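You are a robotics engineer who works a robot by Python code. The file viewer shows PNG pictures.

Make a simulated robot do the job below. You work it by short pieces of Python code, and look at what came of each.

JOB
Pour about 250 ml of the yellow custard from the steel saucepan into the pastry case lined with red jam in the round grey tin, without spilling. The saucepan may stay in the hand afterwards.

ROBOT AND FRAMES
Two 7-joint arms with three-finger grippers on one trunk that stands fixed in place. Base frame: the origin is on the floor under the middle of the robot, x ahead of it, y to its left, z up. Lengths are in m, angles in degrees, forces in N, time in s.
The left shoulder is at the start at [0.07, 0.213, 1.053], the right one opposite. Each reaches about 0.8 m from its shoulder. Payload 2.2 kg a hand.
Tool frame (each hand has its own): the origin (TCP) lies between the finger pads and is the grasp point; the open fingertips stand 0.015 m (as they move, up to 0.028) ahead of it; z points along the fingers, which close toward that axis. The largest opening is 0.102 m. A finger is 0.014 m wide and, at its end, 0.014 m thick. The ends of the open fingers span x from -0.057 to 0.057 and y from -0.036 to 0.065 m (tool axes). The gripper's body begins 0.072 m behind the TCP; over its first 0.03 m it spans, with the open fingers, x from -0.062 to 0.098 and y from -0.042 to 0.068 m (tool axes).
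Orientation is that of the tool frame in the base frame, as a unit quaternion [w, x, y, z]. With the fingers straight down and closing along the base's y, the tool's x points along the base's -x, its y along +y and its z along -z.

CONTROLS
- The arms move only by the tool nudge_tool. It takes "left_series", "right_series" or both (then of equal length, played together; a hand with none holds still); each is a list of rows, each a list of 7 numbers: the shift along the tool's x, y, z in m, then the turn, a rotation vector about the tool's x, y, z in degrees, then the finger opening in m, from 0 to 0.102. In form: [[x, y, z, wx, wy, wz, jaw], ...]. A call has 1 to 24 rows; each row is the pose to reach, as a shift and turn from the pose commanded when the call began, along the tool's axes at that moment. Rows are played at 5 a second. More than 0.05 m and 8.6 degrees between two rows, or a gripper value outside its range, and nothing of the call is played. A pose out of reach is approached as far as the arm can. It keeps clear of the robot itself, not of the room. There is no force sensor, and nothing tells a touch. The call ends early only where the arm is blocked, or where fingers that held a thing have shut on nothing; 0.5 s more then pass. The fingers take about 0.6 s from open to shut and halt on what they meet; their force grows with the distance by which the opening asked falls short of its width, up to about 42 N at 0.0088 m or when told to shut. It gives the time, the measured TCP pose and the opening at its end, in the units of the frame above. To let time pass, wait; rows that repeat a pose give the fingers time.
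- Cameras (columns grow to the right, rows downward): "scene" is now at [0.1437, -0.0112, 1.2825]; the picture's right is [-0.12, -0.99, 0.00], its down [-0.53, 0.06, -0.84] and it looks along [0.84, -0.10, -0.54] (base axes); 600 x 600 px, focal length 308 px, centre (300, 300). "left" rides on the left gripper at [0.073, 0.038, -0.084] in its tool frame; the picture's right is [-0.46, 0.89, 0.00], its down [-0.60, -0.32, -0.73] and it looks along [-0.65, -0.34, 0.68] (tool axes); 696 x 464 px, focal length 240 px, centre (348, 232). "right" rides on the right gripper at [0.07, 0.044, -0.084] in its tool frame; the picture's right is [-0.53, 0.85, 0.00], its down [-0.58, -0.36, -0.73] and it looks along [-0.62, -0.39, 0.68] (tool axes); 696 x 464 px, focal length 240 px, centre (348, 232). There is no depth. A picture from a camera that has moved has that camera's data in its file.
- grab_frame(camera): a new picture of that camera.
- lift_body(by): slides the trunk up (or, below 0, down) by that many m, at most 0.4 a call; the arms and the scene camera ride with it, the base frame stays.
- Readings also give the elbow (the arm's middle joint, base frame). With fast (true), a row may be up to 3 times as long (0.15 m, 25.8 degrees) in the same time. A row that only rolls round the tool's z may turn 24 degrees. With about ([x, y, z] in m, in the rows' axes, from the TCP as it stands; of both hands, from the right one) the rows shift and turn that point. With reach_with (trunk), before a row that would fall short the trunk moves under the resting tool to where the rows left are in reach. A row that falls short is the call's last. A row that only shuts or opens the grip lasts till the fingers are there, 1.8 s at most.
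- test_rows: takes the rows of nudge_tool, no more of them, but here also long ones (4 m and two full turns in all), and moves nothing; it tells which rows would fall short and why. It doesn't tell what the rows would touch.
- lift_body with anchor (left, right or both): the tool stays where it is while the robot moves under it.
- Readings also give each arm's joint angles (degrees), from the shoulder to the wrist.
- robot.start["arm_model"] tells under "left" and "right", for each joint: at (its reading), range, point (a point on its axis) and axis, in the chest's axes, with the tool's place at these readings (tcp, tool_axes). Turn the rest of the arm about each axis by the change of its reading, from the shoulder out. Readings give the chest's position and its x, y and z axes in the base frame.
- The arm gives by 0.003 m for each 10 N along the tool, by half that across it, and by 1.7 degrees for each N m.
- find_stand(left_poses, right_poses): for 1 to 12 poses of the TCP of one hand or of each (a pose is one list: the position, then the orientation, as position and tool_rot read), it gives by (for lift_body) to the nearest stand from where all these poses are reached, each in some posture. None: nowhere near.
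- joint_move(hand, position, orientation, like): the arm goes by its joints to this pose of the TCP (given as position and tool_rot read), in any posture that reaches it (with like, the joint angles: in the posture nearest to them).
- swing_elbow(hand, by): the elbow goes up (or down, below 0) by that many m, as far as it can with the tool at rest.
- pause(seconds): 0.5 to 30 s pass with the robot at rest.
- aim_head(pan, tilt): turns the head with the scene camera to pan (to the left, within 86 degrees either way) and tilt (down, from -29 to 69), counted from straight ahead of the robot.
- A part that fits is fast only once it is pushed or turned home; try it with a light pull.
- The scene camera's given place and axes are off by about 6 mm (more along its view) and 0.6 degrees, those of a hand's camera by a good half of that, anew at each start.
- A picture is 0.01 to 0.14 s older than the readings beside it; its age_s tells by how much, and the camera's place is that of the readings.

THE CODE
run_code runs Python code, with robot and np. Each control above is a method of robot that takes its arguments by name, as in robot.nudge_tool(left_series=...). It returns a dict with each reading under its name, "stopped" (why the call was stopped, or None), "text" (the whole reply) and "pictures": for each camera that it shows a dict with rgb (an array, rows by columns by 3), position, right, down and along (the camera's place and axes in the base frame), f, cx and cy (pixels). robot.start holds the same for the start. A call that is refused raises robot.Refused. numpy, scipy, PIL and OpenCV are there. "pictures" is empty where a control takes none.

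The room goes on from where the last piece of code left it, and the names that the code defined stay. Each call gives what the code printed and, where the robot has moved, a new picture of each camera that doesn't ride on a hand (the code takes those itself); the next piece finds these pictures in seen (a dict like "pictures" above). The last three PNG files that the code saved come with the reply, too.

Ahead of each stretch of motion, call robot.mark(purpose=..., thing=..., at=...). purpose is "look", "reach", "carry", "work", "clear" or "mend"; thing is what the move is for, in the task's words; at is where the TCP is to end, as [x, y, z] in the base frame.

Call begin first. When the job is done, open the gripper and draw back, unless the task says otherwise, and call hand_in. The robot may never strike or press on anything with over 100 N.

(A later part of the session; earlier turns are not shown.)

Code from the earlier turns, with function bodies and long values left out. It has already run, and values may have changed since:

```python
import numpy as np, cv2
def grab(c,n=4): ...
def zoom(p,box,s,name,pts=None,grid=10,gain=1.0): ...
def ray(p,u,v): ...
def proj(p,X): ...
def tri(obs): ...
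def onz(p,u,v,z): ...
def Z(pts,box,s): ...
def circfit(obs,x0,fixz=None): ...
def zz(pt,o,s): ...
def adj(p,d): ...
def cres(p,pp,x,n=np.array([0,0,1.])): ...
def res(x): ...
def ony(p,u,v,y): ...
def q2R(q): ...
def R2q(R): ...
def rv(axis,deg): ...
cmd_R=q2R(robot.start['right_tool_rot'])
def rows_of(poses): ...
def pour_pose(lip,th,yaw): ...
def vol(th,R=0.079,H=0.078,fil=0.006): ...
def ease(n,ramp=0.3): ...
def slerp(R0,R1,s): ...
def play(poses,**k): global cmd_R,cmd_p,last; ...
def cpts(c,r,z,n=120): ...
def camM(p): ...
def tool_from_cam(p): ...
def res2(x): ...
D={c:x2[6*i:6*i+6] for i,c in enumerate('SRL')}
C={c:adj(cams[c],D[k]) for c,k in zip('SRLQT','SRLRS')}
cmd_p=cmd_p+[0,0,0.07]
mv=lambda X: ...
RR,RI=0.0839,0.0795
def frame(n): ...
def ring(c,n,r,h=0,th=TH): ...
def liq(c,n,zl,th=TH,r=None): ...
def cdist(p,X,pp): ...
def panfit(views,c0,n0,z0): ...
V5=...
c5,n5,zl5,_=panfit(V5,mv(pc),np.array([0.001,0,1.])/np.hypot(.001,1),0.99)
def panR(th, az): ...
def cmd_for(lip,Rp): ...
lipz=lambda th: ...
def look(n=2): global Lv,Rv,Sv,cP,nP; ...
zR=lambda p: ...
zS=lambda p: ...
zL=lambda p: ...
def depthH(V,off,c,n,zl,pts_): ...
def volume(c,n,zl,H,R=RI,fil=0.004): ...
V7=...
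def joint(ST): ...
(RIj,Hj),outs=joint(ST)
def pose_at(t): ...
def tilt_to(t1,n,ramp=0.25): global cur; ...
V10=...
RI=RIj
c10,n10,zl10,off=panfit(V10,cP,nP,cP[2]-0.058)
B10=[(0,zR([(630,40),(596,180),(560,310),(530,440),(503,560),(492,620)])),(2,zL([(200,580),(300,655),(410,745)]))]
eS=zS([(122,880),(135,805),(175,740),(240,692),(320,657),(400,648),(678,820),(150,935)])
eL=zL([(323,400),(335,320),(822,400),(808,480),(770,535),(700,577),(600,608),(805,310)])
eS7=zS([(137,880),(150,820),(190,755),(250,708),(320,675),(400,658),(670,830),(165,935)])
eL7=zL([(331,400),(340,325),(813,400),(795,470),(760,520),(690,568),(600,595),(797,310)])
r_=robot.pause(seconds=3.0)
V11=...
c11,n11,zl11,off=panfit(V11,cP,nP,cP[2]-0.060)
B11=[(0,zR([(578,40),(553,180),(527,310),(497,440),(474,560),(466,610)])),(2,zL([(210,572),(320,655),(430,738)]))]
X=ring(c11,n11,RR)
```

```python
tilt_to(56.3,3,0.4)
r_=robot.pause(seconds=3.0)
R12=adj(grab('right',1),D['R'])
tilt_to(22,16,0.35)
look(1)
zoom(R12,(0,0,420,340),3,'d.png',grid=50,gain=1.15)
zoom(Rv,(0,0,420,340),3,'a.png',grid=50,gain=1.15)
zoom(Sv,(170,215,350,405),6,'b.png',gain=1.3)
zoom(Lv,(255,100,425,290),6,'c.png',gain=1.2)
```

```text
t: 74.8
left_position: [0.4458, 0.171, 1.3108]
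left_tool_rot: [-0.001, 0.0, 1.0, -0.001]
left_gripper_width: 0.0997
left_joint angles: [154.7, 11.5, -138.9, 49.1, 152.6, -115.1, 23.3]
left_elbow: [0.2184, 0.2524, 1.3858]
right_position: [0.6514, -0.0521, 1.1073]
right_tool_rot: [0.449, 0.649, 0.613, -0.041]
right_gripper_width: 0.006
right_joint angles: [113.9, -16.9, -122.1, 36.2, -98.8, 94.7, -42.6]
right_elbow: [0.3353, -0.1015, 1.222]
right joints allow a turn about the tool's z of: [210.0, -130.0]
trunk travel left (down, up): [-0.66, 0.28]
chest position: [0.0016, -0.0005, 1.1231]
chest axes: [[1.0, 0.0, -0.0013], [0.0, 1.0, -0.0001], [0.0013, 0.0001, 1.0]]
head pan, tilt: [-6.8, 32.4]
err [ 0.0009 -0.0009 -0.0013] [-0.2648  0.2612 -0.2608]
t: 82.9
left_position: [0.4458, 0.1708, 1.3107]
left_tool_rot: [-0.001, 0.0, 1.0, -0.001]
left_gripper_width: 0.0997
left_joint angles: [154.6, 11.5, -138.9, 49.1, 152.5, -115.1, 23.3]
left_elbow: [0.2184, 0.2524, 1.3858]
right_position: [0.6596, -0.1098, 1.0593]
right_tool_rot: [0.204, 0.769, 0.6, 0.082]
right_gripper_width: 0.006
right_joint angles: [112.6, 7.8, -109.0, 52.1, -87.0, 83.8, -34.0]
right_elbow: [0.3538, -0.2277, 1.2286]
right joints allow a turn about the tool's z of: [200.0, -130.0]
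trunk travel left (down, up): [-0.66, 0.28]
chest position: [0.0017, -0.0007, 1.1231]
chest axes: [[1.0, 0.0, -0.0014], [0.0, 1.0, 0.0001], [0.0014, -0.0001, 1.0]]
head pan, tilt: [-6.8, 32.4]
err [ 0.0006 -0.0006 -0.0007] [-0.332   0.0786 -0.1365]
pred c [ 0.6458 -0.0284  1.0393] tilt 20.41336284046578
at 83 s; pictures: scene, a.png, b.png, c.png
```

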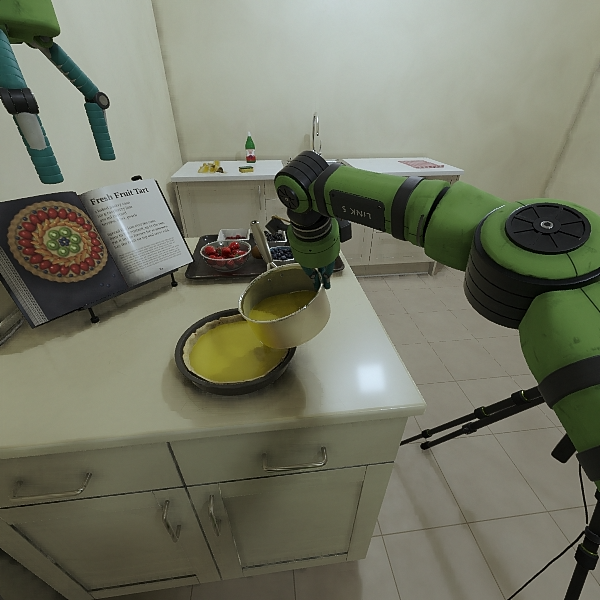

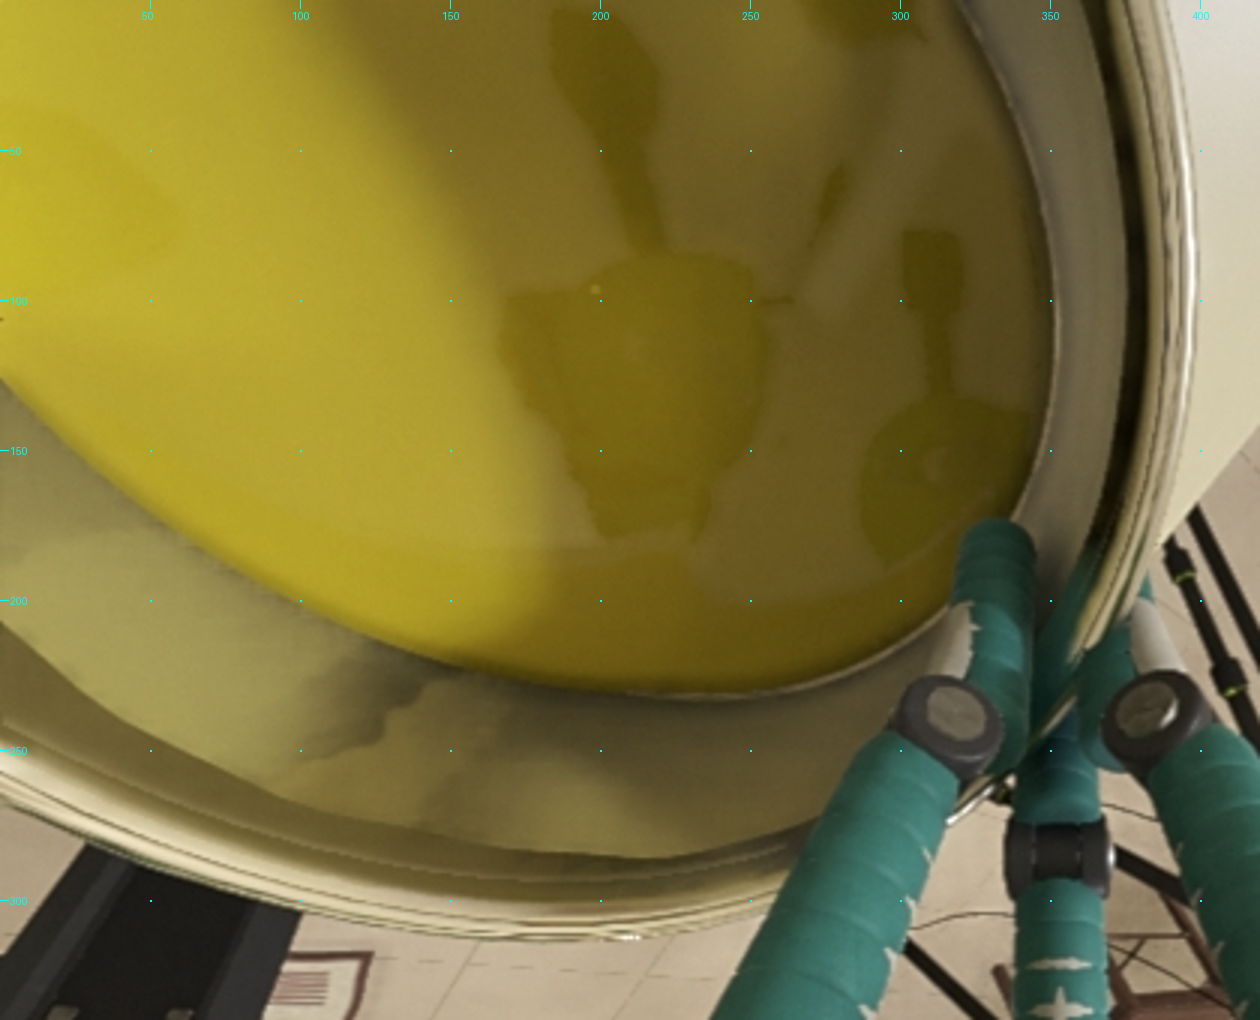

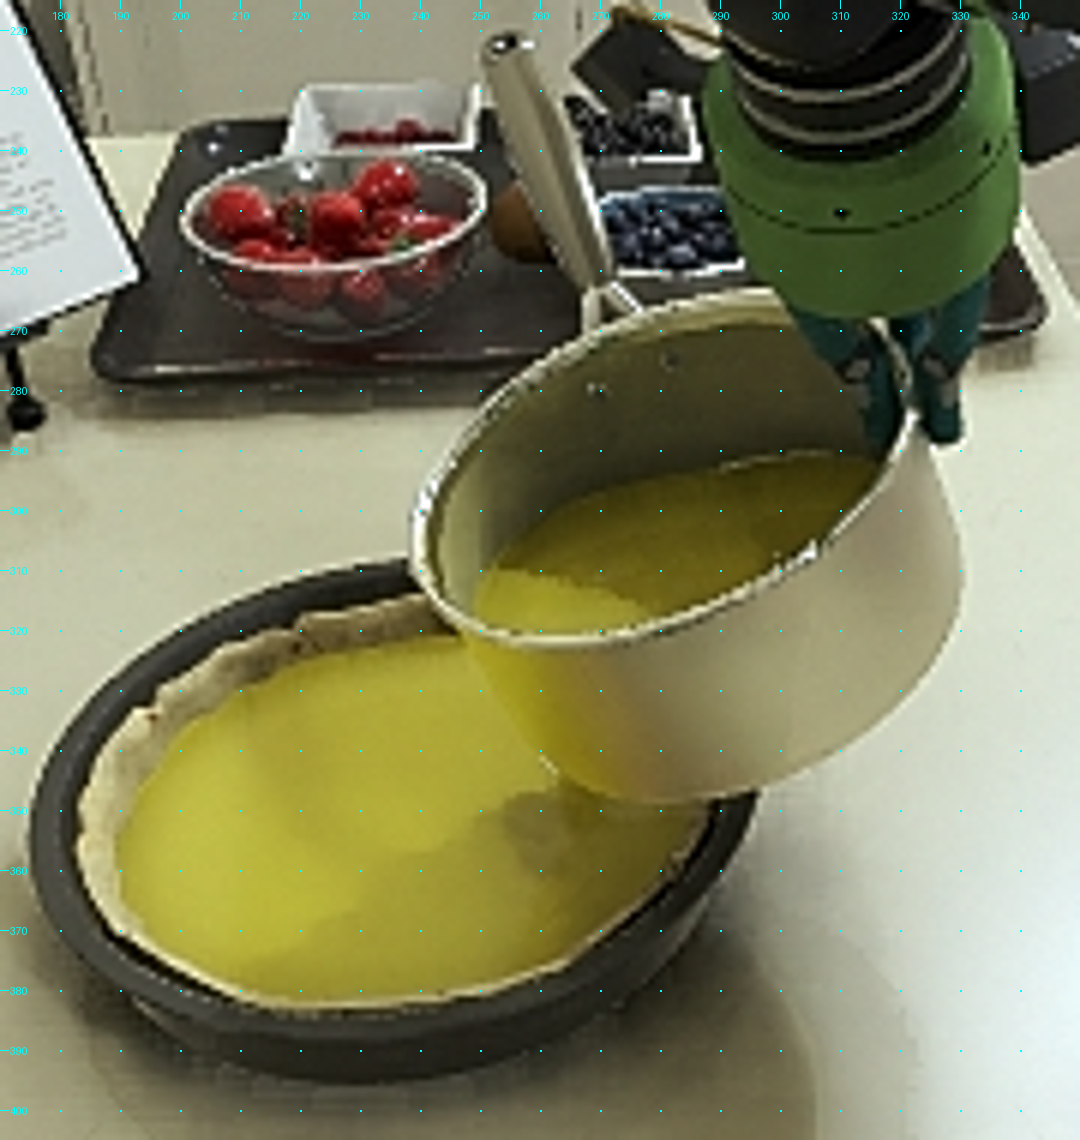

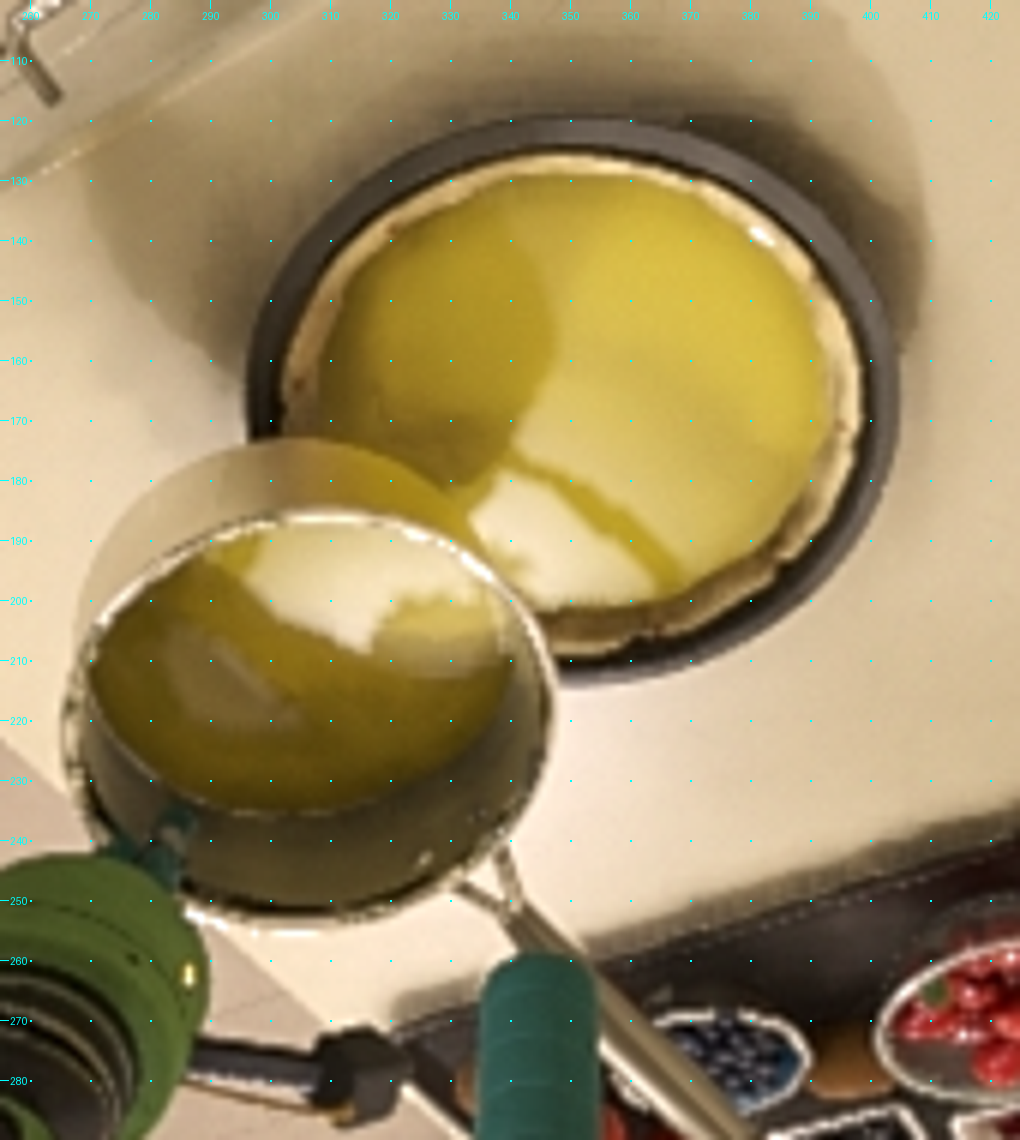

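```python
V13=[(Rv,V10[0][1]+[0.3,-0.3],zR([(10,388),(130,500),(280,598),(400,650),(520,682)]),1.0),
(Sv,zS([(417,545),(428,495),(465,435),(520,380),(580,342),(680,305),(750,295),(905,365),(908,425),(880,485),(815,550),(740,595),(650,630),(560,641),(480,630),(435,595)]),zS([(490,565),(540,522),(600,495),(680,473)]),0.5),
(Lv,zL([(68,715),(97,622),(165,560),(250,522),(330,513),(410,530),(480,565),(530,625),(550,700),(535,770),(480,848),(390,907),(290,930),(200,915),(90,825)]),zL([(400,785),(460,742),(505,680)]),0.5)]
c13,n13,zl13,off=panfit(V13,cP,nP,cP[2]-0.058);print('V',volume(c13,n13,zl13,Hj,RIj))
th13=np.degrees(np.arccos(n13[2]));az13=np.degrees(np.arctan2(n13[1],n13[0]))
Rp=panR(th13,az13);lip13=c13+RR*Rp[:,1]
R_pc=Rp.T@cmd_R;p_pc=Rp.T@(cmd_p-lip13);print(lip13,lipz(th13))
end=np.array([0.645,-0.115]);poses=[]
for a,b_ in zip(ease(16,0.45),np.r_[ease(13,0.45),1,1,1]):
    th=th13*(1-b_)
    poses.append((*cmd_for(np.r_[lip13[:2]+(end-lip13[:2])*a,lipz(th)+lip13[2]-lipz(th13)+0.005*a],panR(th,az13-8*a)),0.0))
t1=robot.test_rows(right_series=rows_of(poses))['text'];print(t1)
if t1=='every row is in reach' and 160<volume(c13,n13,zl13,Hj,RIj)<235:
    robot.mark(purpose='carry',thing='steel saucepan',at=[float(v) for v in poses[-1][0]])
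    play(poses)
```

```text
rms 0.66 c [ 0.6495 -0.0283  1.0416] n [-0.0613  0.3252  0.9436] tilt 19.33 az 100.7 zl 0.9827 axis depth 0.0624 [ 0.0006 -0.0003 -0.0001 -0.0002  0.0003 -0.     -0.0004  0.      0.0001]
V 196.12427610728054
[0.6349 0.0495 1.0139] 1.003491509992079
every row is in reach
t: 86.4
left_position: [0.4468, 0.1715, 1.3114]
left_tool_rot: [-0.001, 0.0, 1.0, 0.0]
left_gripper_width: 0.0997
left_joint angles: [154.6, 11.5, -138.9, 49.1, 152.5, -115.1, 23.3]
left_elbow: [0.2184, 0.2524, 1.3858]
right_position: [0.6467, -0.2832, 1.0136]
right_tool_rot: [0.065, 0.834, 0.525, 0.154]
right_gripper_width: 0.006
right_joint angles: [107.4, 39.3, -103.7, 64.8, -81.9, 74.8, -39.7]
right_elbow: [0.312, -0.383, 1.1929]
right joints allow a turn about the tool's z of: [210.0, -130.0]
trunk travel left (down, up): [-0.66, 0.28]
chest position: [0.0017, -0.001, 1.1231]
chest axes: [[1.0, 0.0, -0.0014], [0.0, 1.0, 0.0004], [0.0014, -0.0004, 1.0]]
head pan, tilt: [-6.8, 32.4]
err [-0.0004 -0.0014 -0.0002] [ 0.0008  0.016  -0.3312]
at 86 s; pictures: scene
```

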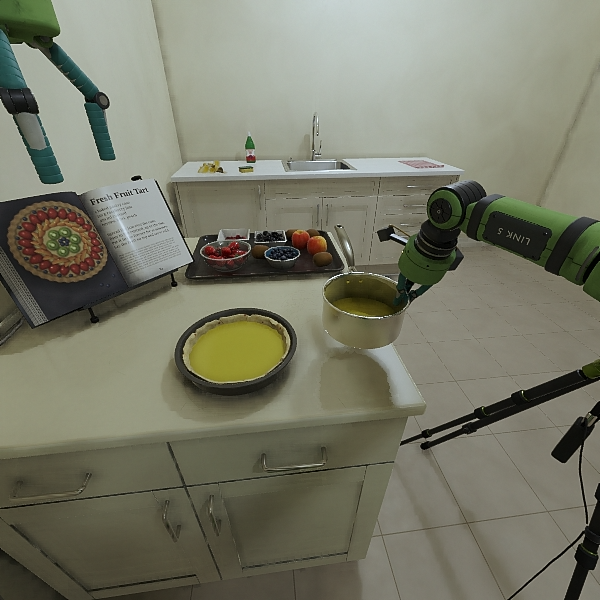

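```python
look(3)
zoom(Sv,(165,215,425,415),5,'b.png',gain=1.3)
zoom(Lv,(195,105,415,305),6,'c.png',gain=1.2)
```

```text
pred c [ 0.6453 -0.1979  1.0207] tilt 0.8854799847017721
at 86 s; pictures: a.png, b.png, c.png
```

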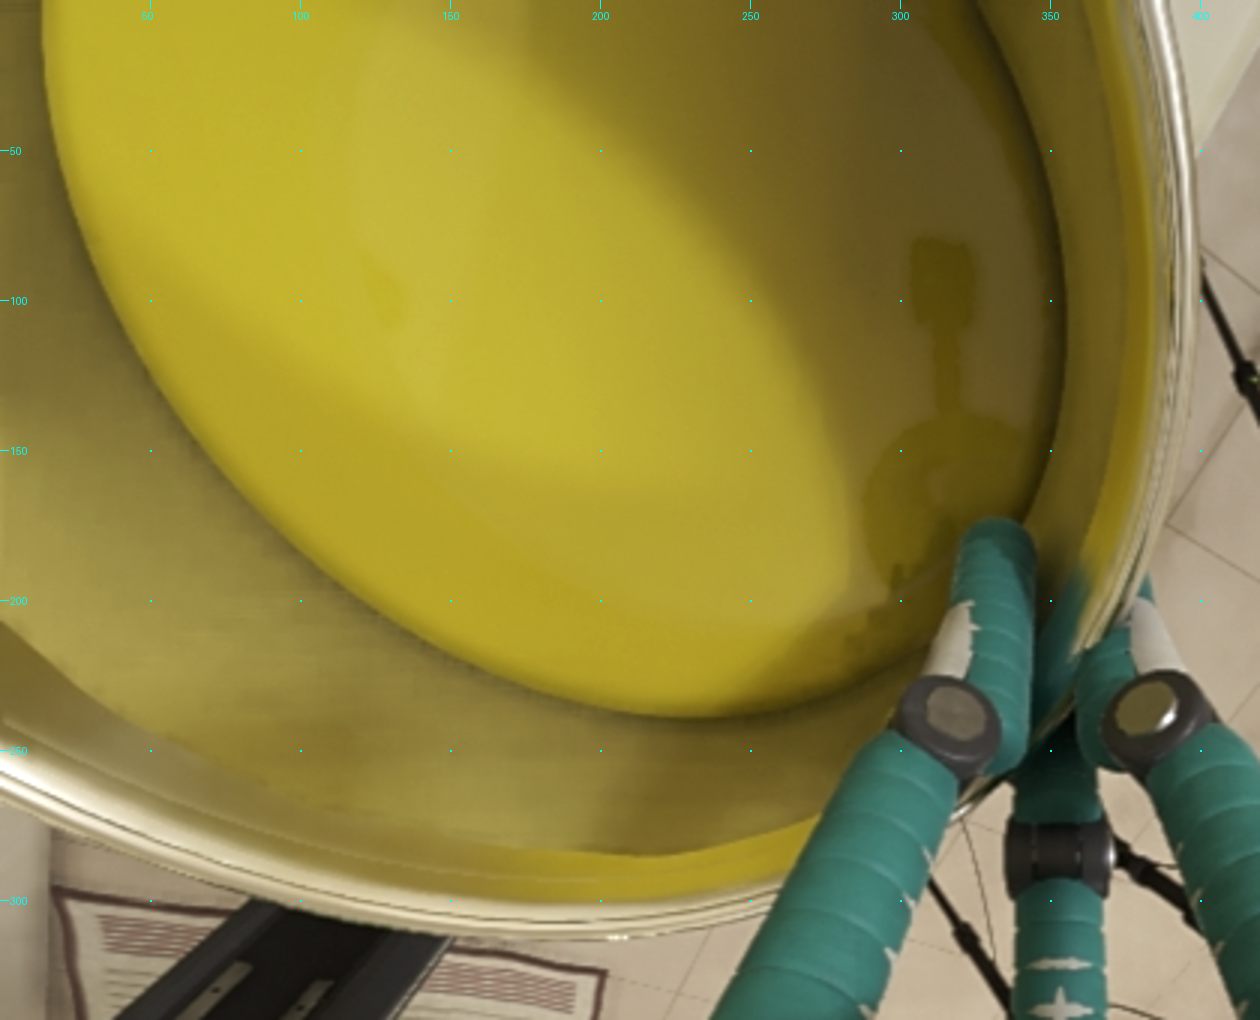

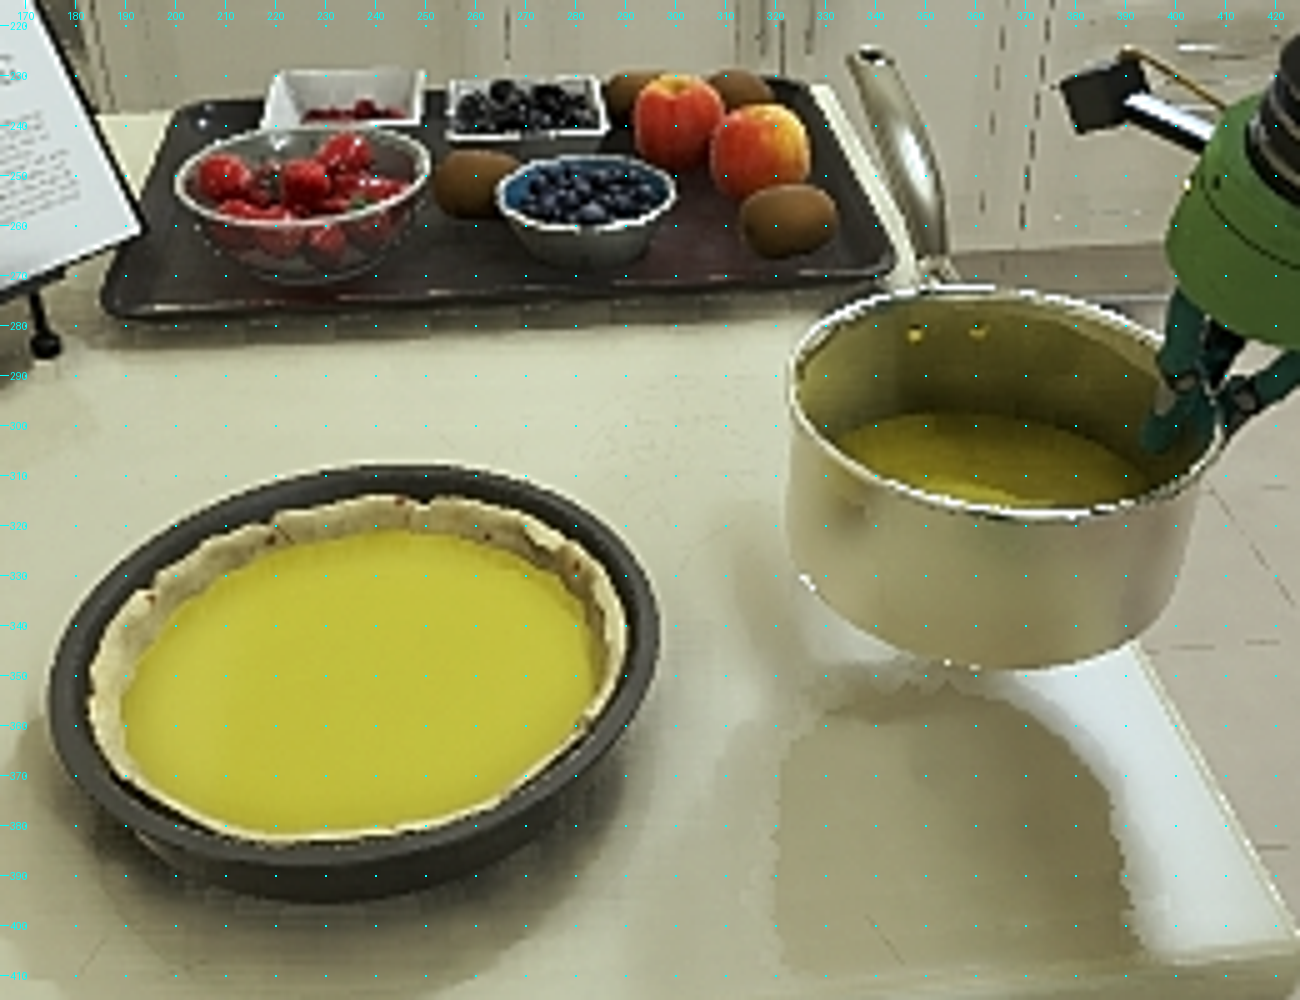

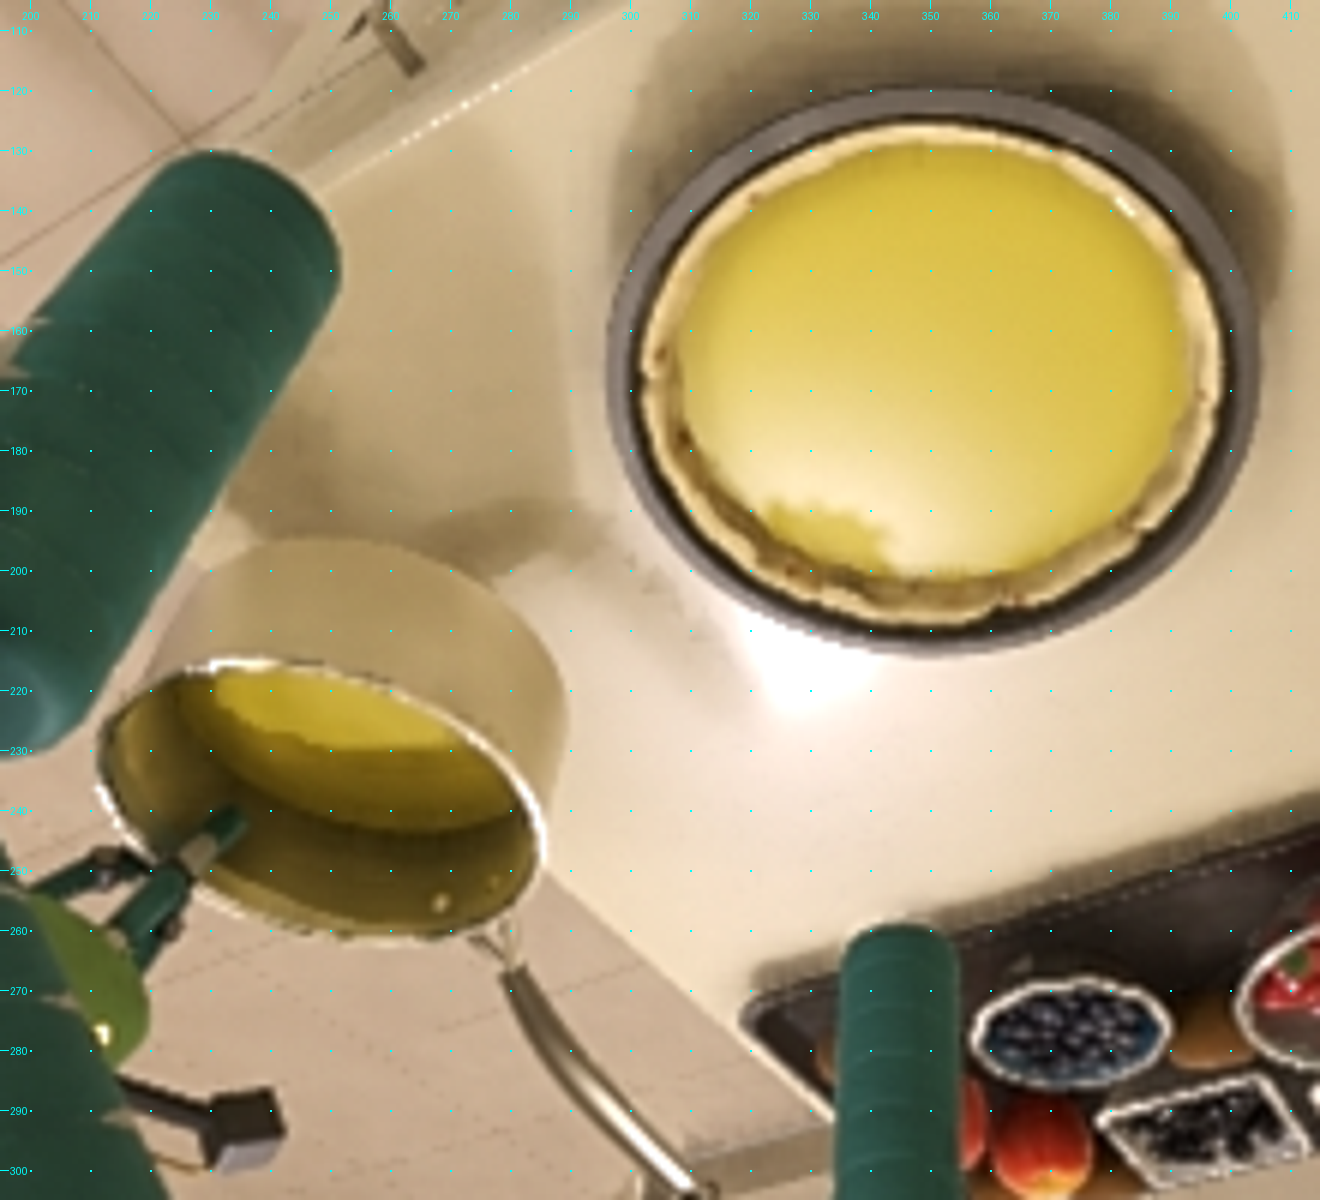

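```python
V14=[(Rv,zR([(30,800),(150,850),(300,899),(450,925),(600,933),(720,918),(975,808),(1110,630),(1158,500),(1186,350),(1188,200),(1163,30)]),zR([(44,40),(60,170),(105,295),(180,420),(290,545),(420,642),(560,700),(690,717),(820,699),(900,662),(1040,490),(1067,340),(1055,200),(1020,85),(985,15)]),1.0),
(Sv,Z([(792,385),(810,338),(860,301),(920,288),(1000,291),(1080,309),(1150,342),(1215,450),(1170,493),(1100,513),(1020,514),(940,500),(870,475),(815,435)],(165,215),5),Z([(845,435),(890,417),(950,412),(1020,420),(1080,438),(1125,468)],(165,215),5),0.5),
(Lv,Z([(102,790),(125,835),(230,905),(330,934),(420,939),(510,905),(542,845),(520,780),(460,720),(390,685),(300,665),(225,664),(150,688),(107,735)],(195,105),6),Z([(200,740),(260,790),(340,820),(420,830),(490,820)],(195,105),6),0.5)]
ca,na,za,_=panfit(V5,c5,n5,zl5);cb,nb,zb,_=panfit(V14,cP,nP,cP[2]-0.06)
print('poured ml',np.pi*RI**2*((cb[2]-zb)/nb[2]-(ca[2]-za)/na[2])*1e6)
```

```text
rms 0.77 c [ 0.6577 -0.2322  1.0377] n [-0.0077 -0.0104  0.9999] tilt 0.74 az -126.6 zl 0.9912 axis depth 0.0465 [ 0.0003 -0.     -0.0003  0.0002  0.0006  0.0001 -0.0006 -0.0006  0.0002]
rms 0.85 c [ 0.6495 -0.1988  1.0233] n [-0.0034 -0.0057  1.    ] tilt 0.38 az -120.8 zl 0.9634 axis depth 0.0599 [ 0.0004 -0.      0.0003  0.      0.0002 -0.0001 -0.0005 -0.0002 -0.0002]
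poured ml 262.4617805550532
at 86 s; pictures: none, as the robot has not moved
```

Request:
hand_in()

```text
Handed in.
```

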